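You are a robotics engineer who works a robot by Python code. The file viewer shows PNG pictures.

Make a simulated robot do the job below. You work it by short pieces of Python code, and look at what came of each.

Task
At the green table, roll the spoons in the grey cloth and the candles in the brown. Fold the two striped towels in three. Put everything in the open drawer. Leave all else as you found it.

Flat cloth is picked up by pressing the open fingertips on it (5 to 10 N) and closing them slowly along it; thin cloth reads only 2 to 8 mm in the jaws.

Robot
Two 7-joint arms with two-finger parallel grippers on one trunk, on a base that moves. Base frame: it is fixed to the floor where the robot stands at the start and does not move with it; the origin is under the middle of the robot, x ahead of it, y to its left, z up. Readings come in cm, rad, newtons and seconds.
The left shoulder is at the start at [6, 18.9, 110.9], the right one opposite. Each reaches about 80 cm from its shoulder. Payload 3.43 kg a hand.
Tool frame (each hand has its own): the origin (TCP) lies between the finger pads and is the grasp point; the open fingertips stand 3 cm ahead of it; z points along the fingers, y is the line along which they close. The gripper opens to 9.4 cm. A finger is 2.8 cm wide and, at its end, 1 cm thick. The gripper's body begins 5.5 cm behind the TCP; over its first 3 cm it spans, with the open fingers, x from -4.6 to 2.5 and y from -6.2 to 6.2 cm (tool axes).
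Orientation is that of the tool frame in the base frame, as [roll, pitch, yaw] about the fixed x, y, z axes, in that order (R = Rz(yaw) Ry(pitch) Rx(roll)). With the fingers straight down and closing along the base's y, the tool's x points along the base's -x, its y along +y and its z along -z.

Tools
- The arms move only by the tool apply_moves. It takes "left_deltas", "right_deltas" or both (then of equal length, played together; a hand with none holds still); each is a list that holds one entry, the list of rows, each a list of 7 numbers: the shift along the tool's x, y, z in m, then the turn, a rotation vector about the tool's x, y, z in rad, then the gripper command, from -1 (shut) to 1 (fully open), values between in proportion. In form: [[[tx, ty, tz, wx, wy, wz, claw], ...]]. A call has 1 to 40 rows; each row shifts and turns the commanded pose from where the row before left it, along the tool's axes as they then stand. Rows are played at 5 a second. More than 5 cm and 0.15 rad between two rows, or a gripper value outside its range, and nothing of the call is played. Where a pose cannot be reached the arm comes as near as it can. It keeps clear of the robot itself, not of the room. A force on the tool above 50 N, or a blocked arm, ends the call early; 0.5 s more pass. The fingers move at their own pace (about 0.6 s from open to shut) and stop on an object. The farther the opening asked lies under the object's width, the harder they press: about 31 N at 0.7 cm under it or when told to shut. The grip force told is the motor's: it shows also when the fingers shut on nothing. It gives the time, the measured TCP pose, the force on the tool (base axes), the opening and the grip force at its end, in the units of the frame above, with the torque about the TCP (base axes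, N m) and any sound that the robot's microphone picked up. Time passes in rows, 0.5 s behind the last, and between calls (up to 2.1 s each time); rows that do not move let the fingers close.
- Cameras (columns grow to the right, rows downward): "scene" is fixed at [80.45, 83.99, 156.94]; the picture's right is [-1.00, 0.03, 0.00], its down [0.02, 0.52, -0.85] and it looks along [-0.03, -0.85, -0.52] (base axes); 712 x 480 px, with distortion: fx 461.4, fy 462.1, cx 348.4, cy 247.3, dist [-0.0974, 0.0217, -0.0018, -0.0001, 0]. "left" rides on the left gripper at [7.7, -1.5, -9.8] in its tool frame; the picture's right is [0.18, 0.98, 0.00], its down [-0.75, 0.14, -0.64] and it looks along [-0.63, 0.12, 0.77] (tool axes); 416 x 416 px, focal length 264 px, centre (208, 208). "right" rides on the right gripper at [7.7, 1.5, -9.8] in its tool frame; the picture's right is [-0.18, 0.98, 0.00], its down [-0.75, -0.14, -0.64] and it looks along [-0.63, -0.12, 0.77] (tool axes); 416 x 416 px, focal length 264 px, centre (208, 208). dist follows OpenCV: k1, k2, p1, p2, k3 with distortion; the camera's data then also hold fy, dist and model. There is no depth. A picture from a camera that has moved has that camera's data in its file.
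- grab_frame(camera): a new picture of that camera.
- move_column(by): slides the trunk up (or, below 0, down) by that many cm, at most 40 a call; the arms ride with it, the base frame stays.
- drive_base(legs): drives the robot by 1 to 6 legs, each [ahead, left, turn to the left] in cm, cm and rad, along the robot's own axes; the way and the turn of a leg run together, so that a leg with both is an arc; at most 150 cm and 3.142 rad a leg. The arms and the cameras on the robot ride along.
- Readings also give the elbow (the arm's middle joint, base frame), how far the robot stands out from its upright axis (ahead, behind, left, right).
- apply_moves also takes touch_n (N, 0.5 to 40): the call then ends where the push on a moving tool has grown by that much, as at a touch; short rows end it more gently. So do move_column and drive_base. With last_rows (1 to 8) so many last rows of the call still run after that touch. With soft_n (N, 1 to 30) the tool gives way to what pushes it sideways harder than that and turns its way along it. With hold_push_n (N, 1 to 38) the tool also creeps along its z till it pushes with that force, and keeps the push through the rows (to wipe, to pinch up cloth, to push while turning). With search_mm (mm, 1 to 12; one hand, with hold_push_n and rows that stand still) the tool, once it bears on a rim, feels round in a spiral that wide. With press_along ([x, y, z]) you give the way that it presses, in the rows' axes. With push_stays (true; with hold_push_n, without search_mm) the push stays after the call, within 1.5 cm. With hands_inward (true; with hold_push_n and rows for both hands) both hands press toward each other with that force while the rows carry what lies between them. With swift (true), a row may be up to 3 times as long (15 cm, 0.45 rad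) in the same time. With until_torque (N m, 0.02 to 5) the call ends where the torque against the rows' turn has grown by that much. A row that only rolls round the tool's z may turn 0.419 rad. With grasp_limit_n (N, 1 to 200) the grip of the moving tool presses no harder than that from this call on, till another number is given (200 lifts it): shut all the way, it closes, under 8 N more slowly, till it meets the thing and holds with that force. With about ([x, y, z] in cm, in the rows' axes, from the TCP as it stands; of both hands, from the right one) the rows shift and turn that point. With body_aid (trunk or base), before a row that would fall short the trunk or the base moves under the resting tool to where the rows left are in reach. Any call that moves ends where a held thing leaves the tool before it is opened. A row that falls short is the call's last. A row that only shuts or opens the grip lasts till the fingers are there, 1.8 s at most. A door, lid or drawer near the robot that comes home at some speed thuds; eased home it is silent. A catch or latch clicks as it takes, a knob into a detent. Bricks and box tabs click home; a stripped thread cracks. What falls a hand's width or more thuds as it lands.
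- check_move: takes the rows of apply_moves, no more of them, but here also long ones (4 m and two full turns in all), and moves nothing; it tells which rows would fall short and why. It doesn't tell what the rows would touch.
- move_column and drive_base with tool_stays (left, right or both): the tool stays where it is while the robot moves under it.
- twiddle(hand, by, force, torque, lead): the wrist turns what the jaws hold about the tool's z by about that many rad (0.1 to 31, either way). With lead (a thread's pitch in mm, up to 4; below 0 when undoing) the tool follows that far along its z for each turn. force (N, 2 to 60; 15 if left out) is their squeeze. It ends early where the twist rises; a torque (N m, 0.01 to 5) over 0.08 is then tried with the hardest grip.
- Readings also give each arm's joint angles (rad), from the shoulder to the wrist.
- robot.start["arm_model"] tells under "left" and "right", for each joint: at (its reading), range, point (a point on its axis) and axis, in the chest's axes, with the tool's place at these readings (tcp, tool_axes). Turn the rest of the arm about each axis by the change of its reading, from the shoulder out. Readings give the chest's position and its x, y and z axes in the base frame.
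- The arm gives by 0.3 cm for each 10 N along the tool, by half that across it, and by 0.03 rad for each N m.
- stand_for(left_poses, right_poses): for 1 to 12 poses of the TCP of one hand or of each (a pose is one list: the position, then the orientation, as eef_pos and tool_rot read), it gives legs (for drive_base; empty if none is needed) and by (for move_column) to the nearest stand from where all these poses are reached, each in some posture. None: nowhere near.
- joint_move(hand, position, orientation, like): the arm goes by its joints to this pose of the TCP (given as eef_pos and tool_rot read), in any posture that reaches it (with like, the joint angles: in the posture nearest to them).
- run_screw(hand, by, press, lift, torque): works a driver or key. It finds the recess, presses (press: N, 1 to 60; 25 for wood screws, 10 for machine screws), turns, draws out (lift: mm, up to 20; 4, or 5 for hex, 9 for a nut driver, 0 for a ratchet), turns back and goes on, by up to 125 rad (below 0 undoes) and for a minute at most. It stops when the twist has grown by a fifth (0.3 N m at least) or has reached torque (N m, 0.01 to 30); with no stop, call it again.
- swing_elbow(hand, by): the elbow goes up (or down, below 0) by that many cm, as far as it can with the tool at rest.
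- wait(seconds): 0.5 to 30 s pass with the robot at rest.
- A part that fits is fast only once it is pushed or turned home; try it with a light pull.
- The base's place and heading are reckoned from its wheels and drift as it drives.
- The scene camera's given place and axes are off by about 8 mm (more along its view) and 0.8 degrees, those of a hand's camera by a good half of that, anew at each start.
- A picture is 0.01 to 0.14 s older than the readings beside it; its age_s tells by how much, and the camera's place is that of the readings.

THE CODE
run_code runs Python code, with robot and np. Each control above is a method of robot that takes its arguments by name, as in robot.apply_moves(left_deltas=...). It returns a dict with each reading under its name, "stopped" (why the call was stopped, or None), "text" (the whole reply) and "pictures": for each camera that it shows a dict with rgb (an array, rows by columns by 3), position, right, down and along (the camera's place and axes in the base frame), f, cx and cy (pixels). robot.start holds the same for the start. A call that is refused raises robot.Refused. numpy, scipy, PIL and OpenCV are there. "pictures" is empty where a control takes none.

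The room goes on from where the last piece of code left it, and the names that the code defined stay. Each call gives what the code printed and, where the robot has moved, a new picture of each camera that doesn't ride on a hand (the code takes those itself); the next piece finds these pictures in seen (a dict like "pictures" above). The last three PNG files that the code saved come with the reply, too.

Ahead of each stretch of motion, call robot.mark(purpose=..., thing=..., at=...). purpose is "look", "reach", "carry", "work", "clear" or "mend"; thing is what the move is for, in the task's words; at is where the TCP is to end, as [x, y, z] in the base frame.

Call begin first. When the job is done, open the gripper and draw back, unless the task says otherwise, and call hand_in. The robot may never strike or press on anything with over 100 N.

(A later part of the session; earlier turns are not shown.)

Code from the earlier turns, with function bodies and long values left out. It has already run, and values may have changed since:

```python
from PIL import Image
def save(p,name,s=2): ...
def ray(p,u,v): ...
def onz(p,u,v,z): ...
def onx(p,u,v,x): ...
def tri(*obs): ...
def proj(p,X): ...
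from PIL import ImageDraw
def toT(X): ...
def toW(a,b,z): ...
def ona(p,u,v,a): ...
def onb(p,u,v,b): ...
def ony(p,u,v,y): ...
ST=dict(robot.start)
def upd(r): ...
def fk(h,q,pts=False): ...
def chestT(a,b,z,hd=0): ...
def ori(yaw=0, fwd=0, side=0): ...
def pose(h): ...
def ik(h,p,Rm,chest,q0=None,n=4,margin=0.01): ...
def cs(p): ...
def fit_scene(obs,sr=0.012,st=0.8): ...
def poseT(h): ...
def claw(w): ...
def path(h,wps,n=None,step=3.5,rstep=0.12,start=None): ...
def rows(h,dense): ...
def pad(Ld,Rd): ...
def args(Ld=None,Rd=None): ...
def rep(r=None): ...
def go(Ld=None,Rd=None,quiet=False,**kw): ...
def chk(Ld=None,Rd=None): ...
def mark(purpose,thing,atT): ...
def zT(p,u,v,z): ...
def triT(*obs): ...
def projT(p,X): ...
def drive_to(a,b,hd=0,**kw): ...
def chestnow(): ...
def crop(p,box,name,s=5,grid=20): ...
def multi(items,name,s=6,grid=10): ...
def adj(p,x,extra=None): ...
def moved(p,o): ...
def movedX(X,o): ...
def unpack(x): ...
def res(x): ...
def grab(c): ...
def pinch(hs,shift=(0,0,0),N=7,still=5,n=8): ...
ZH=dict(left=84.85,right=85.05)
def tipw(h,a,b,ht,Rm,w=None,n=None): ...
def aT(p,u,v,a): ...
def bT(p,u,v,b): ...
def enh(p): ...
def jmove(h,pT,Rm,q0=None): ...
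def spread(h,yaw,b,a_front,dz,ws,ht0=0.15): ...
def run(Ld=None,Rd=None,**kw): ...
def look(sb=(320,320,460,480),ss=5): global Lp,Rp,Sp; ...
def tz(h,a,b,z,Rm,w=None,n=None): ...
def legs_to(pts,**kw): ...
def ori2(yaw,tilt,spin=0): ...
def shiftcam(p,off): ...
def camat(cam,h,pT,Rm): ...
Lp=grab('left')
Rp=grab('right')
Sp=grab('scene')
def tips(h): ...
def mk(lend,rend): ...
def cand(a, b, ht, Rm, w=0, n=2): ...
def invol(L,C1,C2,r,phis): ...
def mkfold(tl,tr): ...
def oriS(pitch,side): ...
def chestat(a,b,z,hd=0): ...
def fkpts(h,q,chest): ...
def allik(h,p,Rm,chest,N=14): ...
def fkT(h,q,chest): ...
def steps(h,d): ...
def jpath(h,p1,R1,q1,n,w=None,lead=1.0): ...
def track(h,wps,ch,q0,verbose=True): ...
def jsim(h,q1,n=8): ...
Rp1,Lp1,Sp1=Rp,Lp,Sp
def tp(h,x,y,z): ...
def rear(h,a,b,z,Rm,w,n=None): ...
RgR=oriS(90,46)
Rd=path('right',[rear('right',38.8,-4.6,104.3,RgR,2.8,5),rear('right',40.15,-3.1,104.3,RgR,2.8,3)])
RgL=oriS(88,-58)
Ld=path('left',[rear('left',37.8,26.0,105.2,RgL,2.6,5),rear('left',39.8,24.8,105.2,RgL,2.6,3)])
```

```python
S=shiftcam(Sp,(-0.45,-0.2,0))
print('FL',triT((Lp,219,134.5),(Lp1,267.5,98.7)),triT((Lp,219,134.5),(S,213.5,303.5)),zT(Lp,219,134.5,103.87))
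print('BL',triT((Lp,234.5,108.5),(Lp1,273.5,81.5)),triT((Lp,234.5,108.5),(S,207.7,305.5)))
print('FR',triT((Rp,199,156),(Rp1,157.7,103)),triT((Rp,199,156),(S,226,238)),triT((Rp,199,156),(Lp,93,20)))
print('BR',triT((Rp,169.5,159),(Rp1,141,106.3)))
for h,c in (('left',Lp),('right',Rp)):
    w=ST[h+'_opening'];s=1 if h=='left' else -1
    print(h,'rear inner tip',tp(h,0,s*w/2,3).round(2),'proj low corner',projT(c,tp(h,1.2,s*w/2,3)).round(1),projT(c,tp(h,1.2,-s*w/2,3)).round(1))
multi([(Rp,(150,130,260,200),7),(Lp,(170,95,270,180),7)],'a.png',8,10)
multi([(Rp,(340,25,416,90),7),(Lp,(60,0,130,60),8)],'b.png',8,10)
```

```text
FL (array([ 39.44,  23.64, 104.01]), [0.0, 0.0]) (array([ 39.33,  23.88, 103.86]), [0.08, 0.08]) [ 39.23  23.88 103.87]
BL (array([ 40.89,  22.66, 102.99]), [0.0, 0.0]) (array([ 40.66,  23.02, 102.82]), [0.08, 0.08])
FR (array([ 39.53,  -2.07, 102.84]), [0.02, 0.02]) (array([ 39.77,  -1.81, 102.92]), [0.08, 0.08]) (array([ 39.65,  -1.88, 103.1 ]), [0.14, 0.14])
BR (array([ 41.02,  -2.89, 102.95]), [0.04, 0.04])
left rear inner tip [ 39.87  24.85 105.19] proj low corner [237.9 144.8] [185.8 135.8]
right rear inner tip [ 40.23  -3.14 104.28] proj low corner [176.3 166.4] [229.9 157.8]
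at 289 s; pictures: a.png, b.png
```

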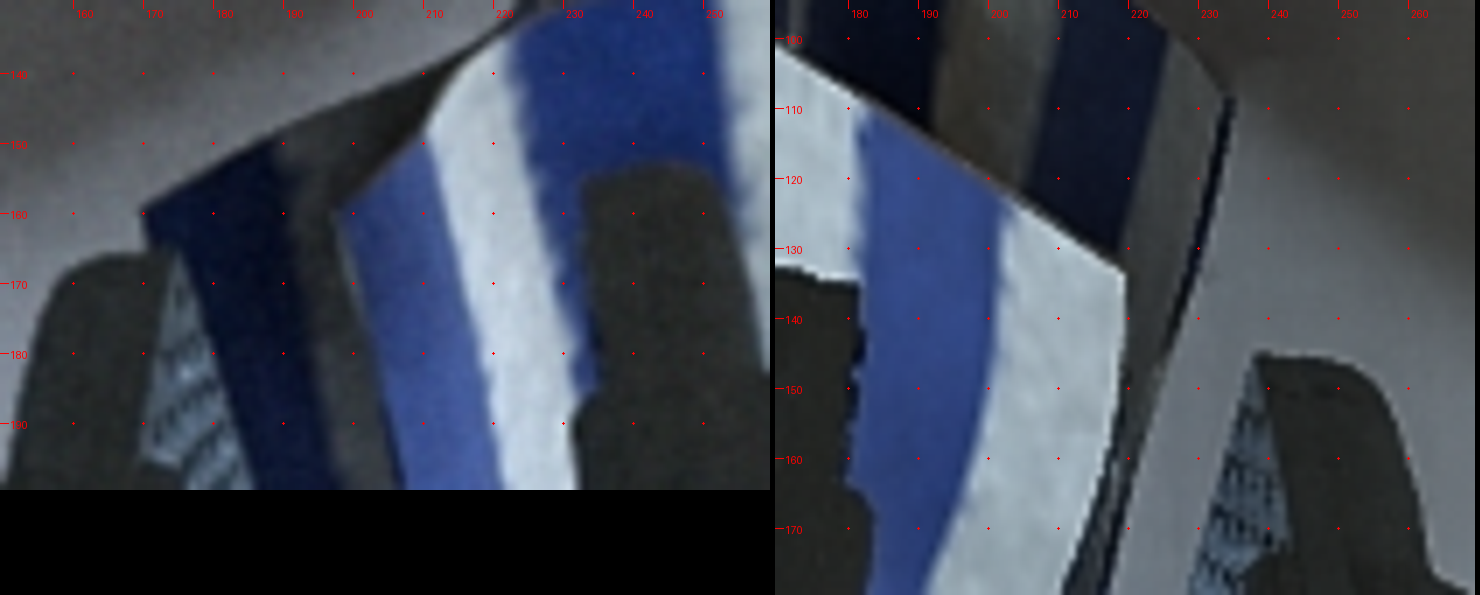

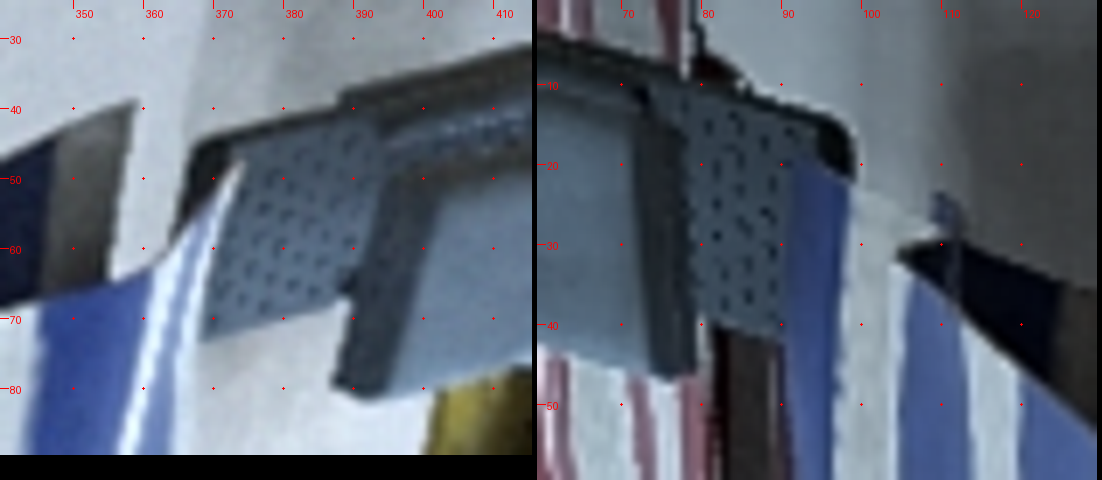

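```python
Ld=path('left',[rear('left',39.9,23.4,105.15,RgL,2.6,2),rear('left',39.95,22.3,105.15,RgL,2.6,2)])
Rd=path('right',[rear('right',40.25,-1.8,104.3,RgR,2.8,2),rear('right',40.6,-0.6,104.3,RgR,2.8,2)])
run(Ld,Rd)
look((180,200,280,340),6)
```

```text
left T [ 37.25  24.15 105.29] z [ 0.53 -0.85 -0.02] y [ 0.85  0.53 -0.03] open 2.72 grip 0.1 F [0.  0.3 0. ] q [ 0.56  1.42  0.1   0.76 -1.58 -1.56  0.89]
right T [ 37.56  -1.79 104.3 ] z [0.7  0.72 0.01] y [-0.72  0.7   0.  ] open 2.88 grip 0.1 F [-1.8  0.9 -0.2] q [-0.2   0.78  1.15  0.57 -0.7  -1.05  0.4 ]
at 291 s; pictures: scene, a.png, b.png
```

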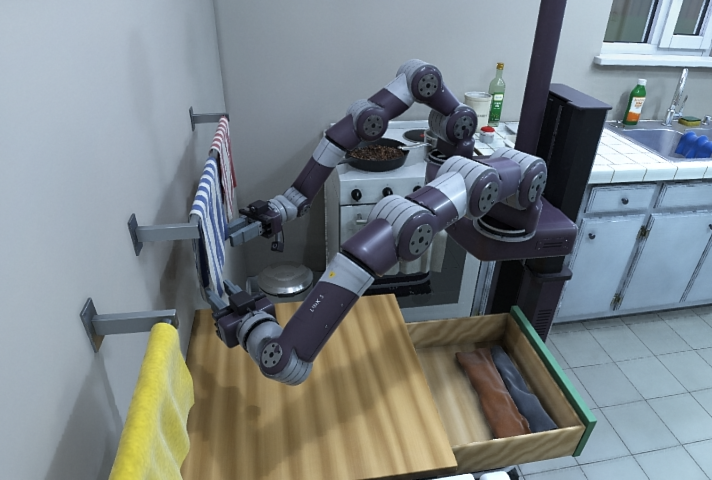

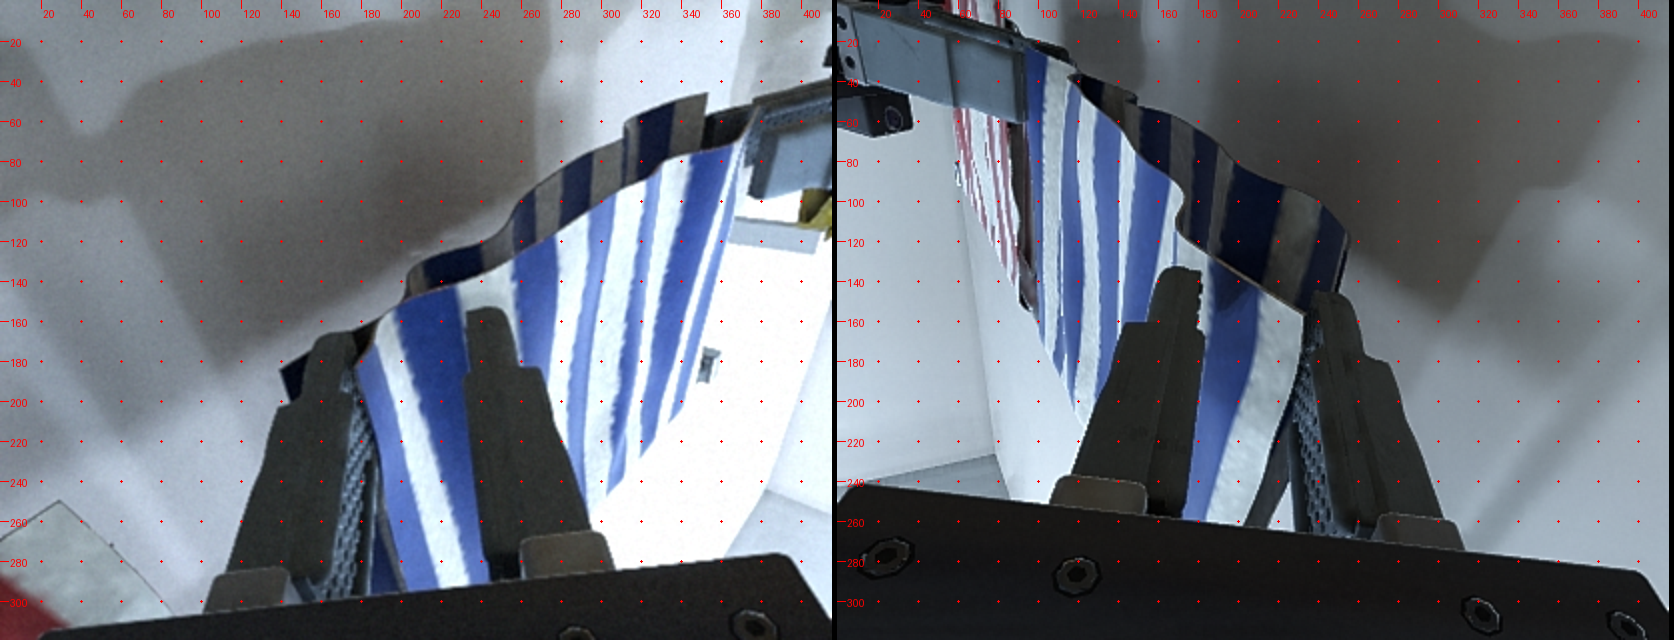

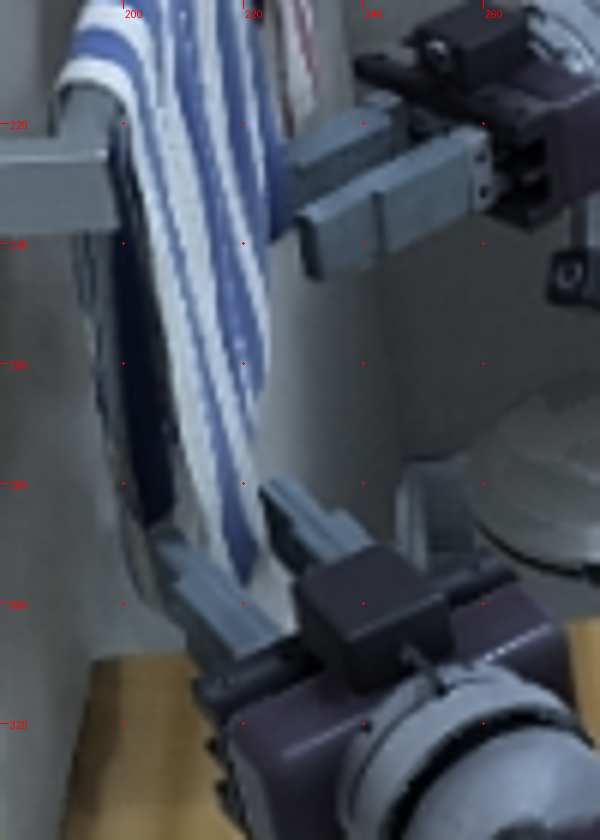

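```python
Ld=path('left',[rear('left',40.6,22.1,105.15,RgL,2.6,2),rear('left',40.4,21.9,105.15,RgL,0,5),(None,None,0,2)])
Rd=path('right',[rear('right',41.0,-0.4,104.3,RgR,2.8,2),rear('right',40.7,-0.1,104.3,RgR,0,5),(None,None,0,2)])
run(Ld,Rd)
look((180,200,280,340),6)
```

```text
left T [ 38.75  24.4  105.23] z [ 0.53 -0.85 -0.02] y [ 0.85  0.53 -0.03] open 0.22 grip 6.4 F [-0.1  0.4  0.2] q [ 0.55  1.54  0.02  0.62 -1.58 -1.55  1.  ]
right T [ 38.58  -2.3  104.35] z [ 0.69  0.72 -0.01] y [-0.72  0.69  0.  ] open 0.2 grip 31.1 F [-2.1  0.7 -0.2] q [-0.18  0.81  1.1   0.55 -0.75 -1.03  0.44]
at 293 s; pictures: scene, a.png, b.png
```

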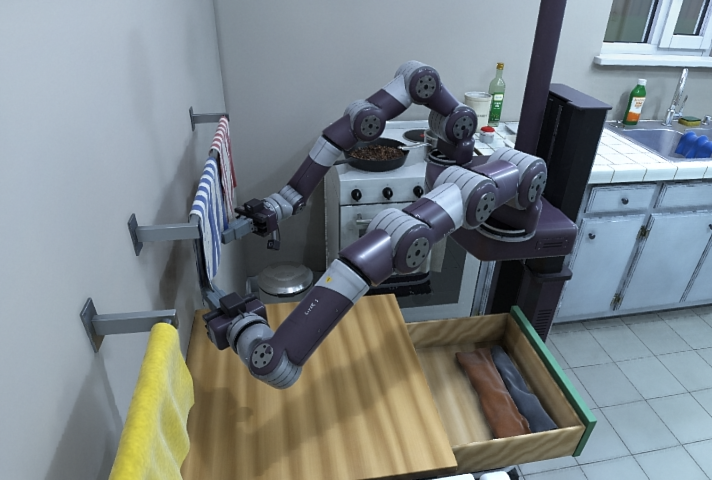

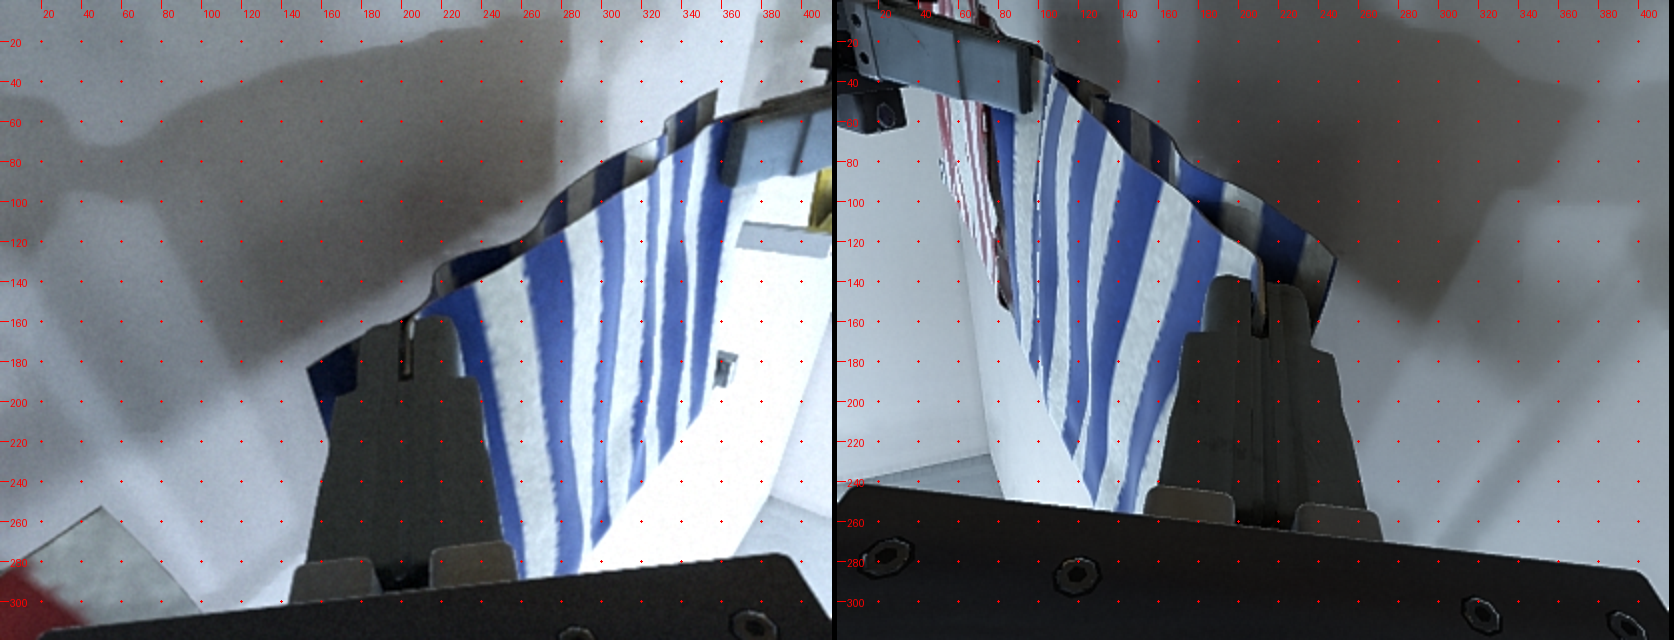

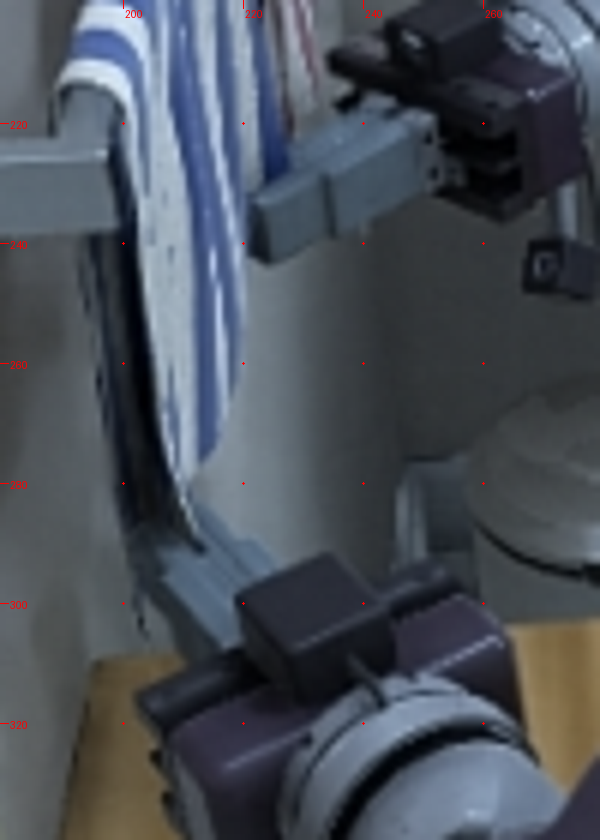

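```python
HS=11.1;DR=np.array([0.3,0,0.1])
def two(seq,hs=None,w=0):
    hs=HS if hs is None else hs;L=[];R_=[]
    for s in seq:
        a,bc,z,pit,ps,n=s[:6];ww=s[6] if len(s)>6 else w;h_=s[7] if len(s)>7 else hs
        L.append(tz('left',a,bc+h_,z,oriS(pit,-ps),ww,n));R_.append(tz('right',a+DR[0],bc-h_+DR[1],z+DR[2],oriS(pit,ps),ww,n))
    return path('left',L),path('right',R_)
Ld,Rd=two([(35,10.9,105.6,80,52,3),(28,11,109.5,64,52,4),(22,11.3,116,50,53,4),(17,11.8,124,40,54,5),(14,12.3,129,36,55,4)])
mark('carry','blue striped towel',Ld[-1][0])
run(Ld,Rd)
look((170,80,390,400),3)
```

```text
left T [ 12.92  25.74 130.18] z [ 0.34 -0.82 -0.46] y [ 0.48  0.57 -0.66] open 0.22 grip 5.7 F [-0.1  0.4  0. ] q [ 0.86  0.25  0.22  1.61 -2.21 -1.7   1.76]
right T [ 13.12  -1.38 130.27] z [ 0.34  0.82 -0.46] y [-0.49  0.57  0.66] open 0.2 grip 30.7 F [-1.3  0.8 -0.2] q [-0.26 -0.33  0.58  1.87 -1.72 -0.79  2.07]
at 300 s; pictures: scene, a.png, b.png
```

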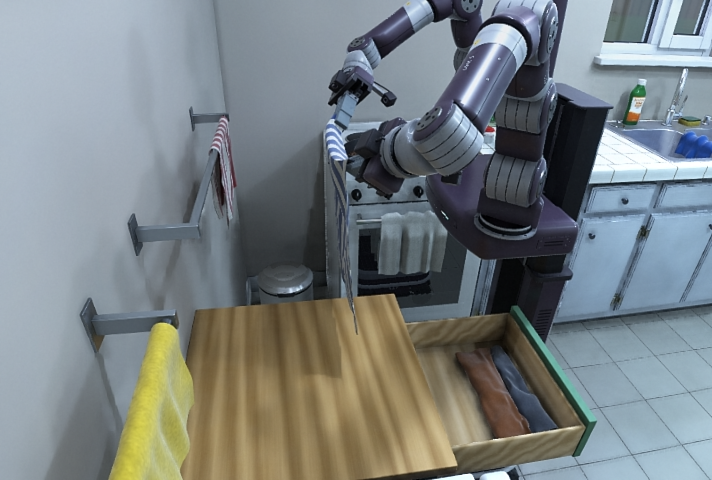

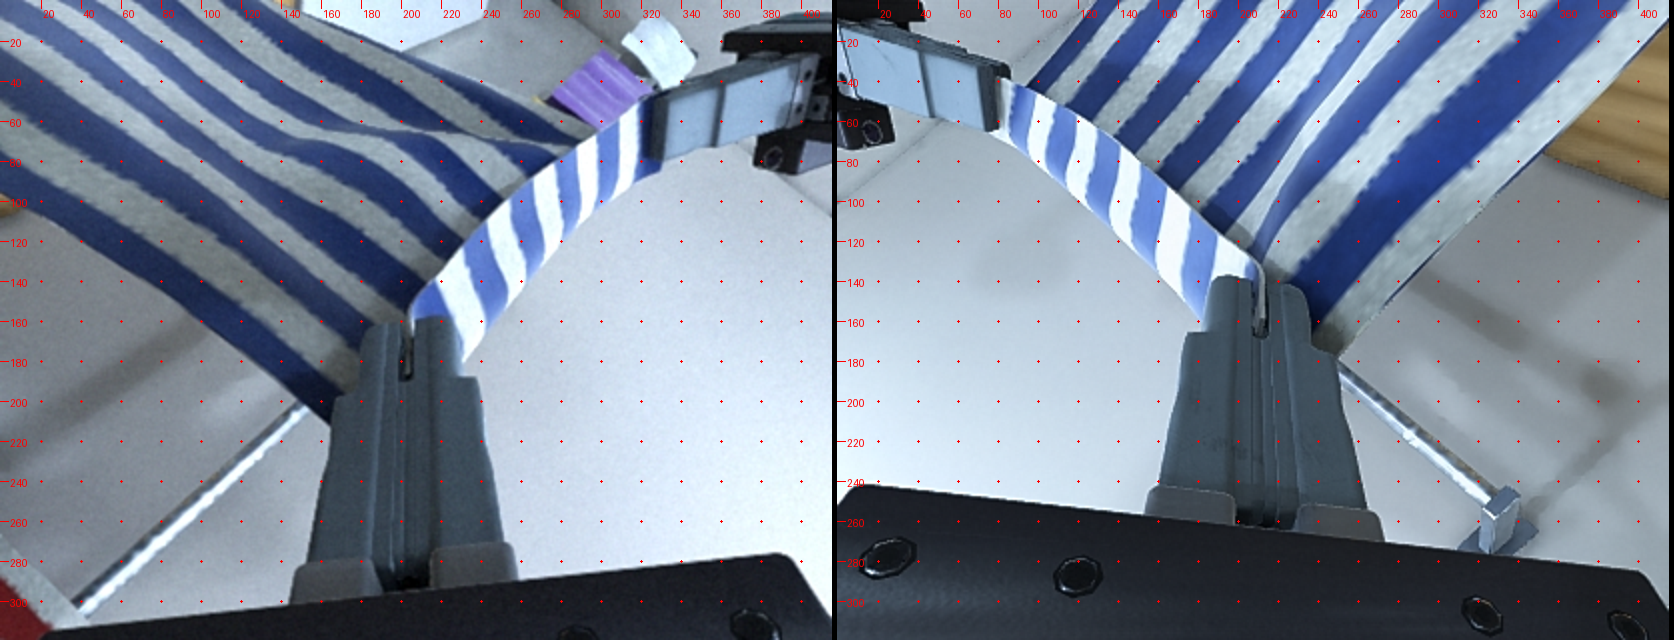

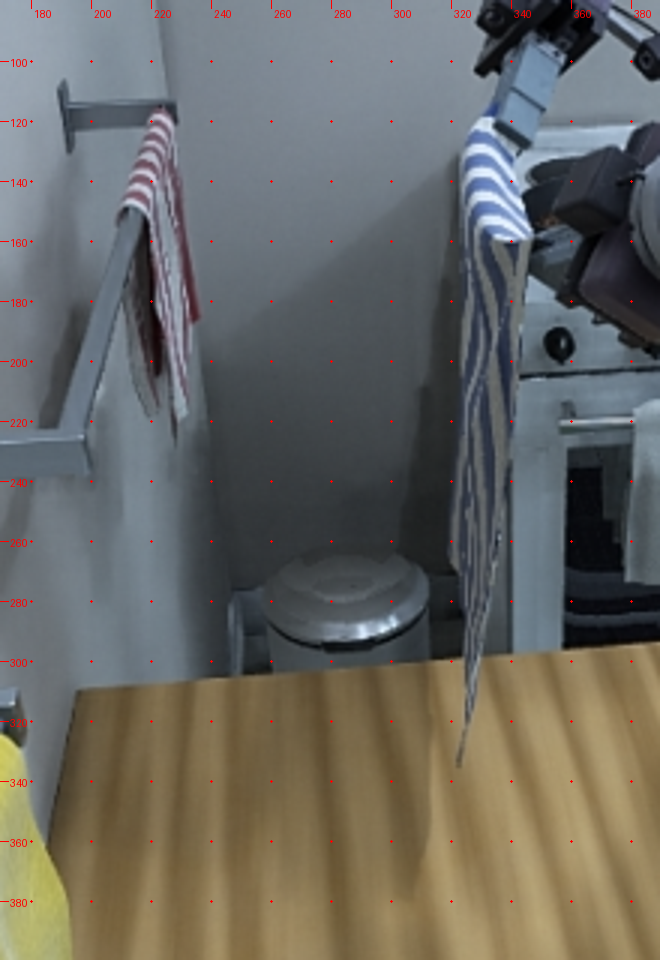

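```python
fr=[grab('scene') for i in range(4)]
multi([(f,(300,100,380,400),3.2) for f in fr],'a.png',3,20)
Lp=grab('left');Rp=grab('right')
multi([(Rp,(0,0,416,416),2),(Lp,(0,0,416,416),2)],'b.png',3,20)
```

```text
at 303 s; pictures: a.png, b.png
```

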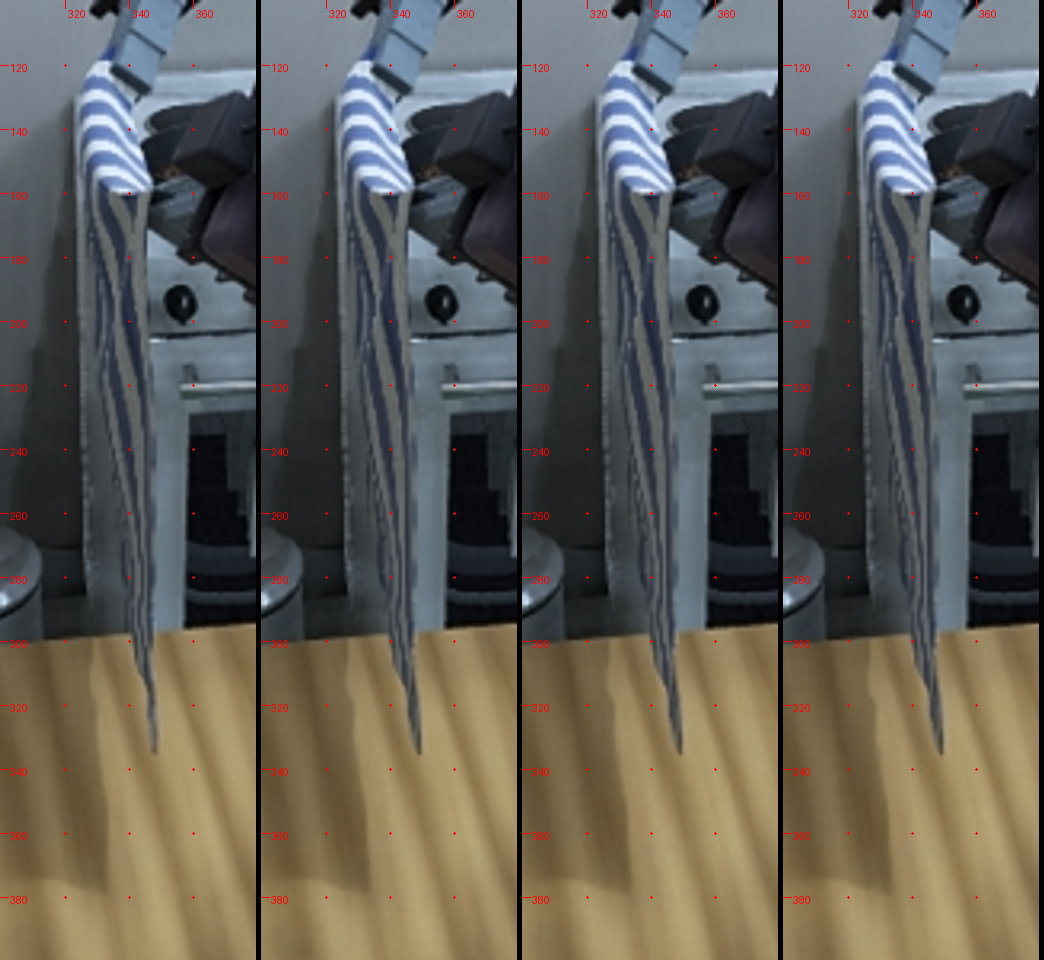

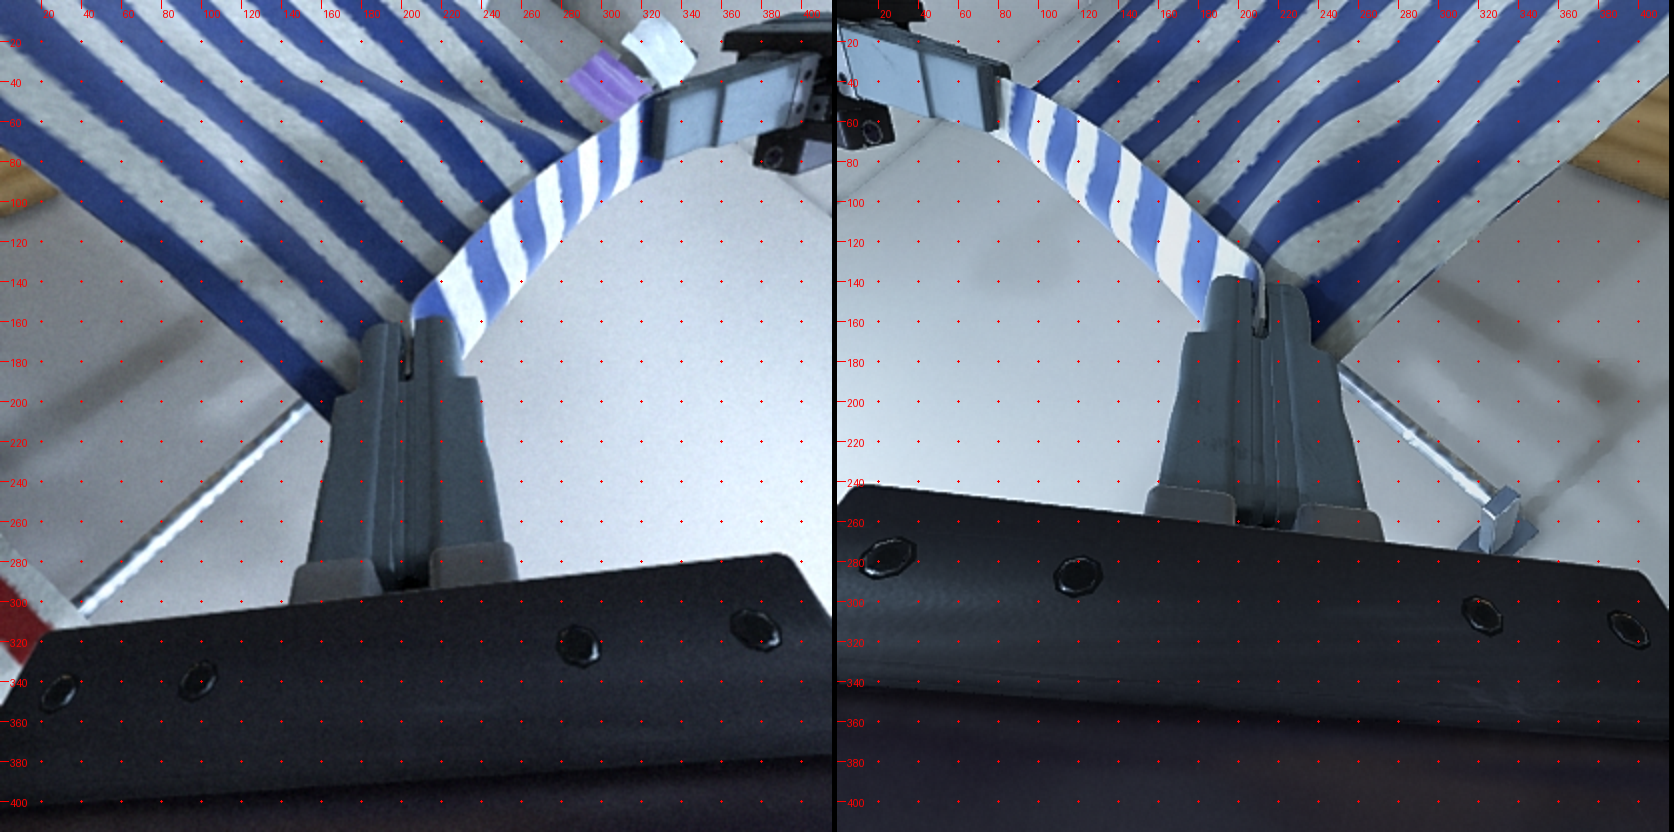

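```python
S=shiftcam(fr[-1],(-0.45,-0.2,0))
print([bT(S,349,335.3,b) for b in (24.5,25,25.5)])
print([bT(S,326.5,284,b) for b in (-0.5,-1)])
print('top',bT(S,344,160,24.6),bT(S,346,180,24.8),bT(S,348,240,25))
print(projT(S,tp('right',0,0,3)))
crop(fr[-1],(315,250,365,345),'a.png',10,10)
```

```text
[array([14.2, 24.5, 94.2]), array([14.3, 25. , 94.7]), array([14.4, 25.5, 95.1])]
[array([16.7, -0.5, 88.9]), array([16.7, -1. , 88.5])]
top [ 15.5  24.6 130.8] [ 15.1  24.8 127.5] [ 14.7  25.  116.5]
[337.1089387  127.46908204]
at 303 s; pictures: a.png
```

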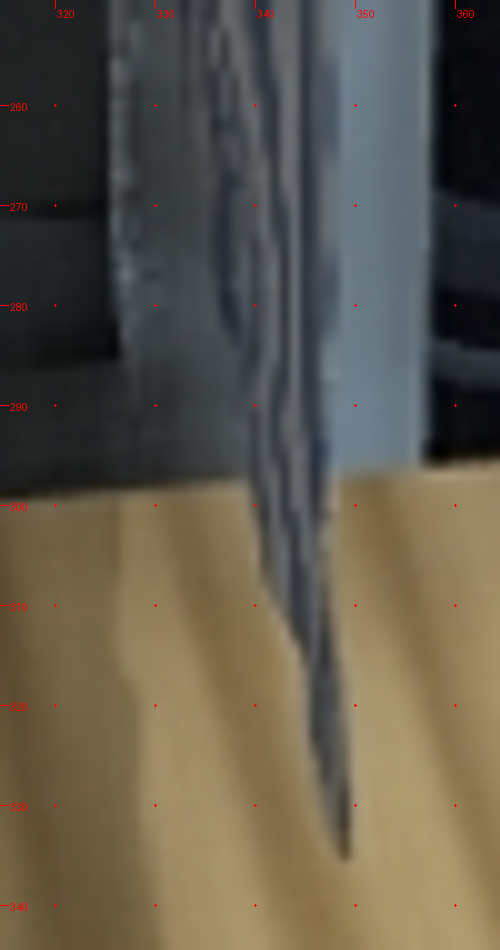

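```python
from scipy.optimize import minimize
def drape(pathpts,L=40,ell=2.0,mu=0.6,N=48,step=0.7,held=2.6,th0=None):
    # pathpts: (a,height,pitch) of the fingertip centre; cloth leaves the jaws along (cos,sin)(pitch)
    ds=(L-held)/N;B=ell**3;P=np.array(pathpts,float)
    th=-np.pi/2*np.ones(N) if th0 is None else th0.copy()
    def pos(th,b): return b[0]+ds*np.cumsum(np.cos(th)),b[1]+ds*np.cumsum(np.sin(th))
    xp=None;Nn=np.zeros(N);snaps=[];K=60
    seq=[(P[0],True)]
    for i in range(1,len(P)):
        n=max(1,int(np.ceil(np.linalg.norm(P[i,:2]-P[i-1,:2])/step)))
        seq+=[(P[i-1]+(P[i]-P[i-1])*k/n,k==n) for k in range(1,n+1)]
    for p,key in seq:
        t0=np.radians(p[2]);b=p[:2]+held/2*np.array([np.cos(t0),np.sin(t0)])
        if xp is None: xp=pos(th,b)[0]
        for it in range(2):
            def E(th):
                x,z=pos(th,b);d=np.diff(np.r_[t0,th]);pen=np.minimum(z,0);dx=x-xp;r=np.sqrt(dx*dx+0.02**2)
                e=B/2*np.sum(d*d)/ds+ds*z.sum()+K/2*np.sum(pen*pen)+np.sum(mu*Nn*r)
                gx=np.cumsum((mu*Nn*dx/r)[::-1])[::-1];gz=np.cumsum((ds+K*pen)[::-1])[::-1]
                g=B/ds*(d-np.r_[d[1:],0])+ds*(-np.sin(th)*gx+np.cos(th)*gz)
                return e,g
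            th=minimize(E,th,jac=True,method='BFGS',options=dict(maxiter=150,gtol=1e-2)).x
            x,z=pos(th,b);Nn=-K*np.minimum(z,0)
        xp=x
        if key: snaps.append((np.r_[p[0]-held/2*np.cos(t0),b[0],x],np.r_[p[1]-held/2*np.sin(t0),b[1],z]))
    return snaps
def plot(snl,name):
    im=Image.new('RGB',(450*len(snl),520),'white');d=ImageDraw.Draw(im)
    for j,sn in enumerate(snl):
        for a in range(0,40,5): d.line([450*j+11*a,0,450*j+11*a,520],fill=(230,230,230));d.text((450*j+11*a,505),str(a),fill='black')
        for i,(x,z) in enumerate(sn): d.line([(450*j+11*a,490-11*b) for a,b in zip(x,z)],fill=['red','green','blue','orange','purple','black'][i%6],width=2)
    im.save(name)
def folds(s):
    x,z=s;dx=np.sign(np.diff(x));return [round(x[0],1)]+[round(x[i+1],1) for i in range(len(dx)-1) if dx[i]!=dx[i+1]]+[round(x[-1],1)]
import time;t=time.time();out=[]
pp=[(25,36.5,36),(22.5,33,34),(12,23.5,25),(16,19,20),(25,11,10),(21,6.5,5),(13.3,2.3,0)]
for ell in (1.3,2.0,2.7):
    sn=drape(pp,ell=ell);out.append(sn);print(ell,folds(sn[-1]),round(time.time()-t))
plot(out,'a.png')
```

```text
1.3 [np.float64(12.0), np.float64(24.6), np.float64(13.5), np.float64(27.5)] 2
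2.0 [np.float64(12.0), np.float64(24.7), np.float64(16.2), np.float64(31.6)] 3
2.7 [np.float64(12.0), np.float64(25.2), np.float64(14.5), np.float64(27.2)] 4
at 303 s; pictures: a.png
```

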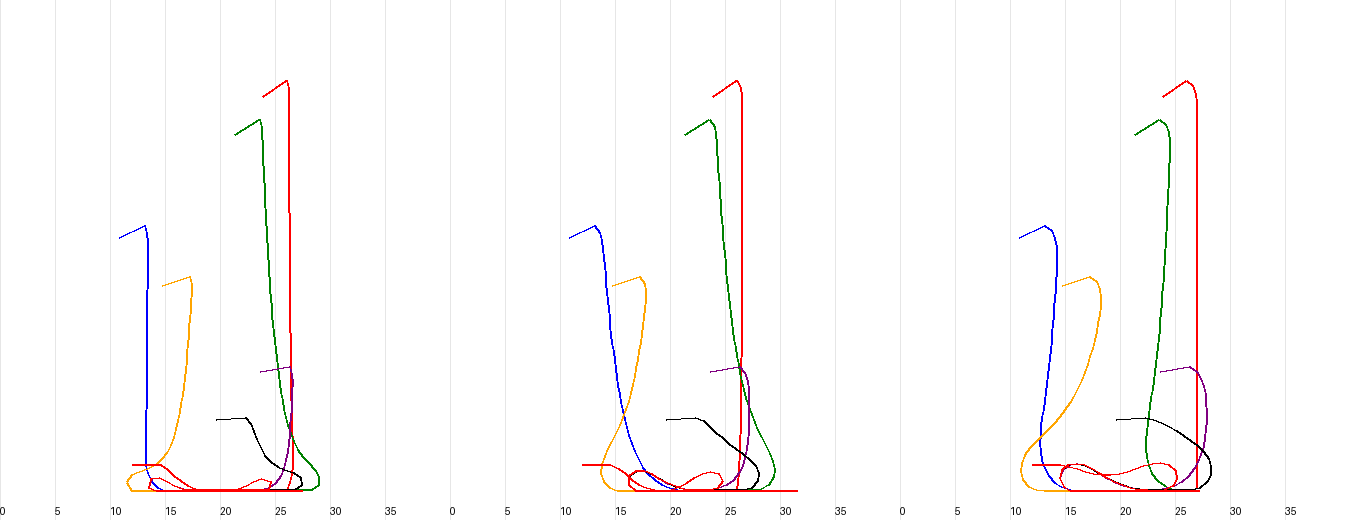

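```python
out=[]
pp=[(28,36,36),(25.5,34.3,36),(20.5,32.5,34),(15,27.5,28),(10,23,24),(11,20.5,22),(16,16,16),(23.5,10.5,10),(21,6.5,5),(13.3,2.3,0)]
for ell,mu in ((1.3,.6),(2.0,.6),(2.7,.6),(2.0,.3)):
    sn=drape(pp,ell=ell,mu=mu);out.append(sn);print(ell,mu,np.round(folds(sn[-1]),1),'after ph1 end',round(sn[4][0][-1],1),'ph2',np.round(folds(sn[7]),1))
plot(out,'a.png')
```

```text
1.3 0.6 [12.  23.  13.2 30.2] after ph1 end 30.2 ph2 [22.2 25.  13.2 30.2]
2.0 0.6 [12.  23.4 14.2 30.3] after ph1 end 30.3 ph2 [22.2 25.5 14.2 30.3]
2.7 0.6 [12.  24.5 16.  31.8] after ph1 end 31.7 ph2 [22.2 26.5 16.1 31.8]
2.0 0.3 [12.  23.3 11.7 25.8] after ph1 end 25.7 ph2 [22.2 25.5 11.8 25.8]
at 303 s; pictures: a.png
```

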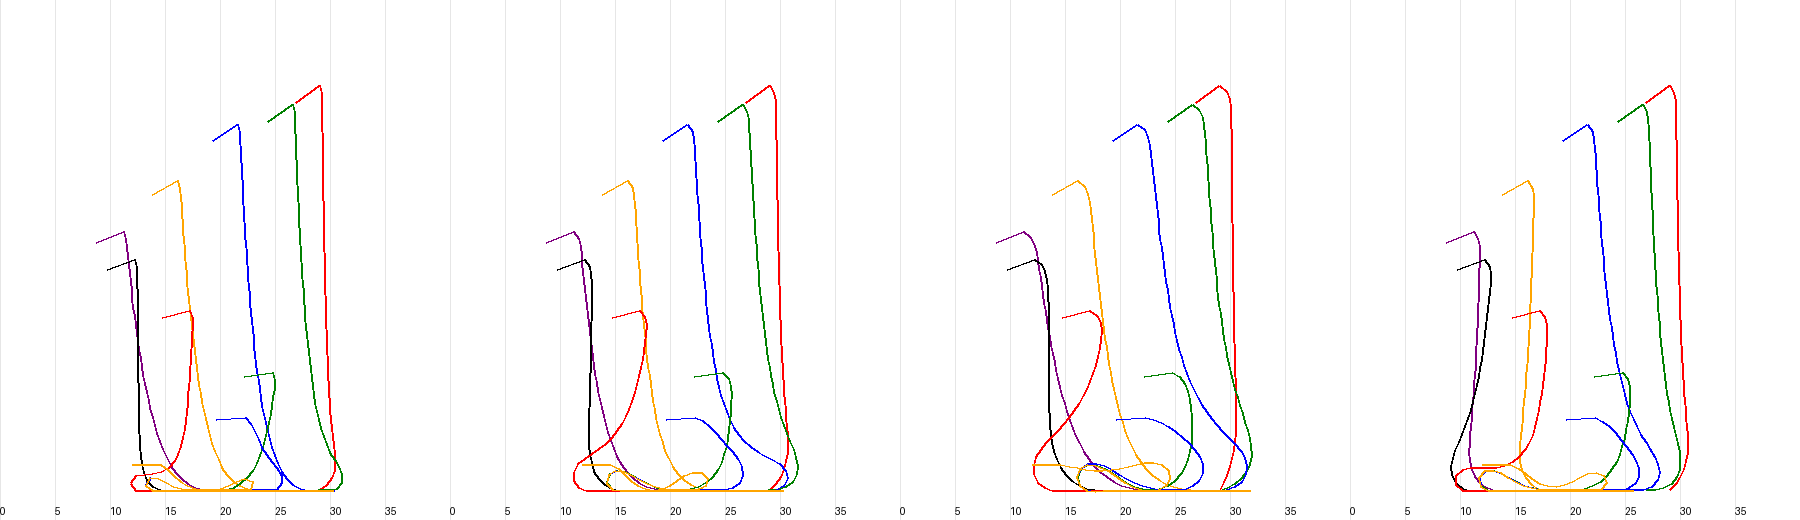

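```python
out=[]
pp=[(30,37.3,36),(23,33.5,36),(15,27.5,30),(10.5,23.5,24),(12,21,22),(17,16.5,16),(25,11,10),(22,7,5),(13.3,2.3,0)]
for ell,mu,L in ((1.3,.6,39),(2.0,.6,39),(2.7,.6,39),(2.0,.3,39),(2.0,.6,38)):
    sn=drape(pp,ell=ell,mu=mu,L=L);out.append(sn);print(ell,mu,L,'H0',round(37.3-sn[0][1][-1],1),np.round(folds(sn[-1]),1),'after ph1 end',round(sn[3][0][-1],1),'ph2',np.round(folds(sn[6]),1))
plot(out[:4],'a.png')
```

```text
1.3 0.6 39 H0 35.6 [12.  23.8 13.5 28.2] after ph1 end 28.2 ph2 [23.7 26.4 13.6 28.2]
2.0 0.6 39 H0 35.5 [12.  24.3 14.7 28.6] after ph1 end 28.5 ph2 [23.7 27.  14.7 28.6]
2.7 0.6 39 H0 35.3 [12.  25.2 15.6 28.6] after ph1 end 28.5 ph2 [23.7 27.8 15.7 28.6]
2.0 0.3 39 H0 35.5 [12.  24.2 14.6 28.5] after ph1 end 28.4 ph2 [23.7 27.  14.7 28.5]
2.0 0.6 38 H0 34.5 [12.  24.3 14.4 26.9] after ph1 end 26.9 ph2 [23.7 27.  14.4 26.9]
at 303 s; pictures: a.png
```

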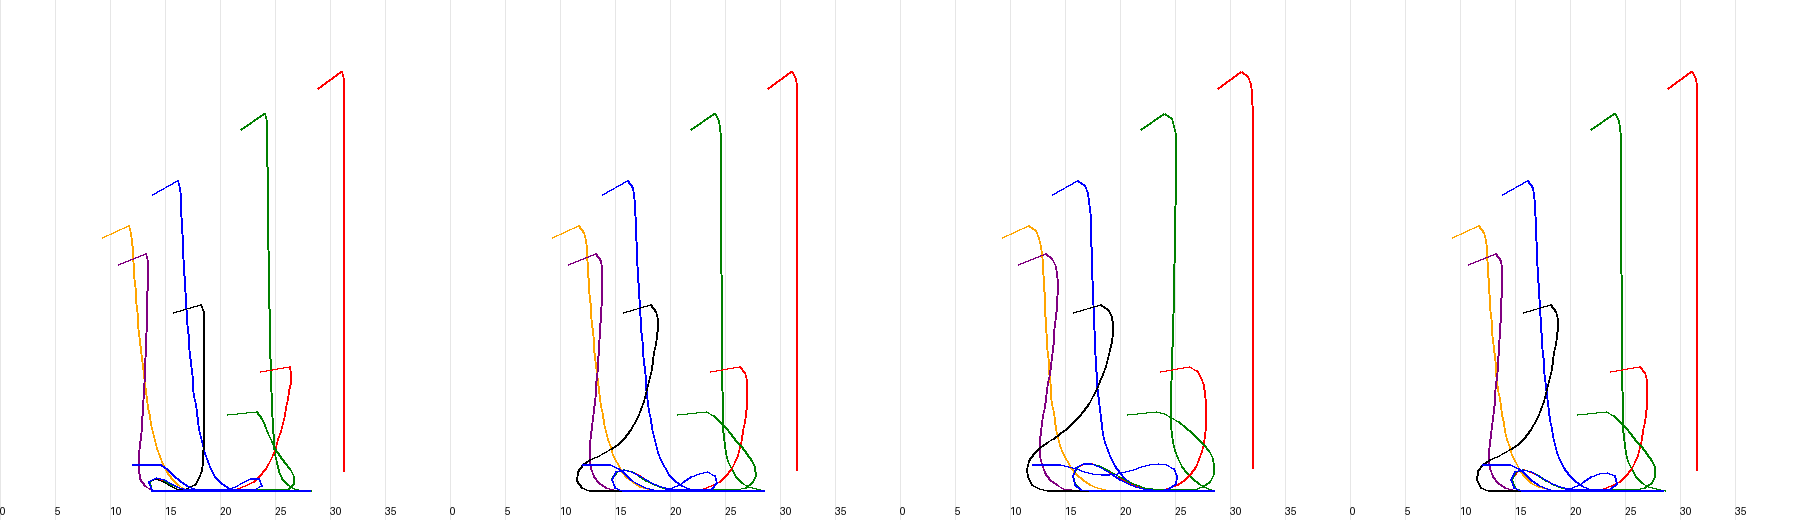

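```python
Z0=ZH['left'];BC=14.5
def ease(p0,p1,n):
    p0=np.array(p0,float);p1=np.array(p1,float)
    return [(*(p0+(p1-p0)*(k/n-np.sin(2*np.pi*k/n)/(2*np.pi))),1) for k in range(1,n+1)]
seq=ease((14,12.3,129,36,55),(28,BC,Z0+37.5,36,55),12)
seq+=[(27.6,BC,Z0+37.2,36,55,1),(26.7,BC,Z0+36.7,36,55,1),(21,BC,Z0+33.5,36,55,5),(13,BC,Z0+27.5,30,55,7),(9.6,BC,Z0+24.6,25,55,3),(9.0,BC,Z0+24.0,24,55,1)]
Ld,Rd=two(seq)
mark('work','fold the blue striped towel in three',Ld[-1][0])
run(Ld,Rd)
look((260,180,420,400),4.5)
```

```text
left T [  8.38  28.19 110.47] z [ 0.23 -0.82 -0.53] y [ 0.34  0.57 -0.75] open 0.22 grip 6.0 F [ 0.5 -0.2  0.2] q [ 0.94  0.47  0.51  1.58 -2.4  -1.42  1.52]
right T [  8.58   0.97 110.55] z [ 0.23  0.82 -0.53] y [-0.33  0.58  0.75] open 0.2 grip 31.1 F [-1.1  0.9 -0.3] q [-0.37 -0.02  0.85  1.99 -1.13 -0.85  1.42]
at 310 s; pictures: scene, a.png, b.png
```

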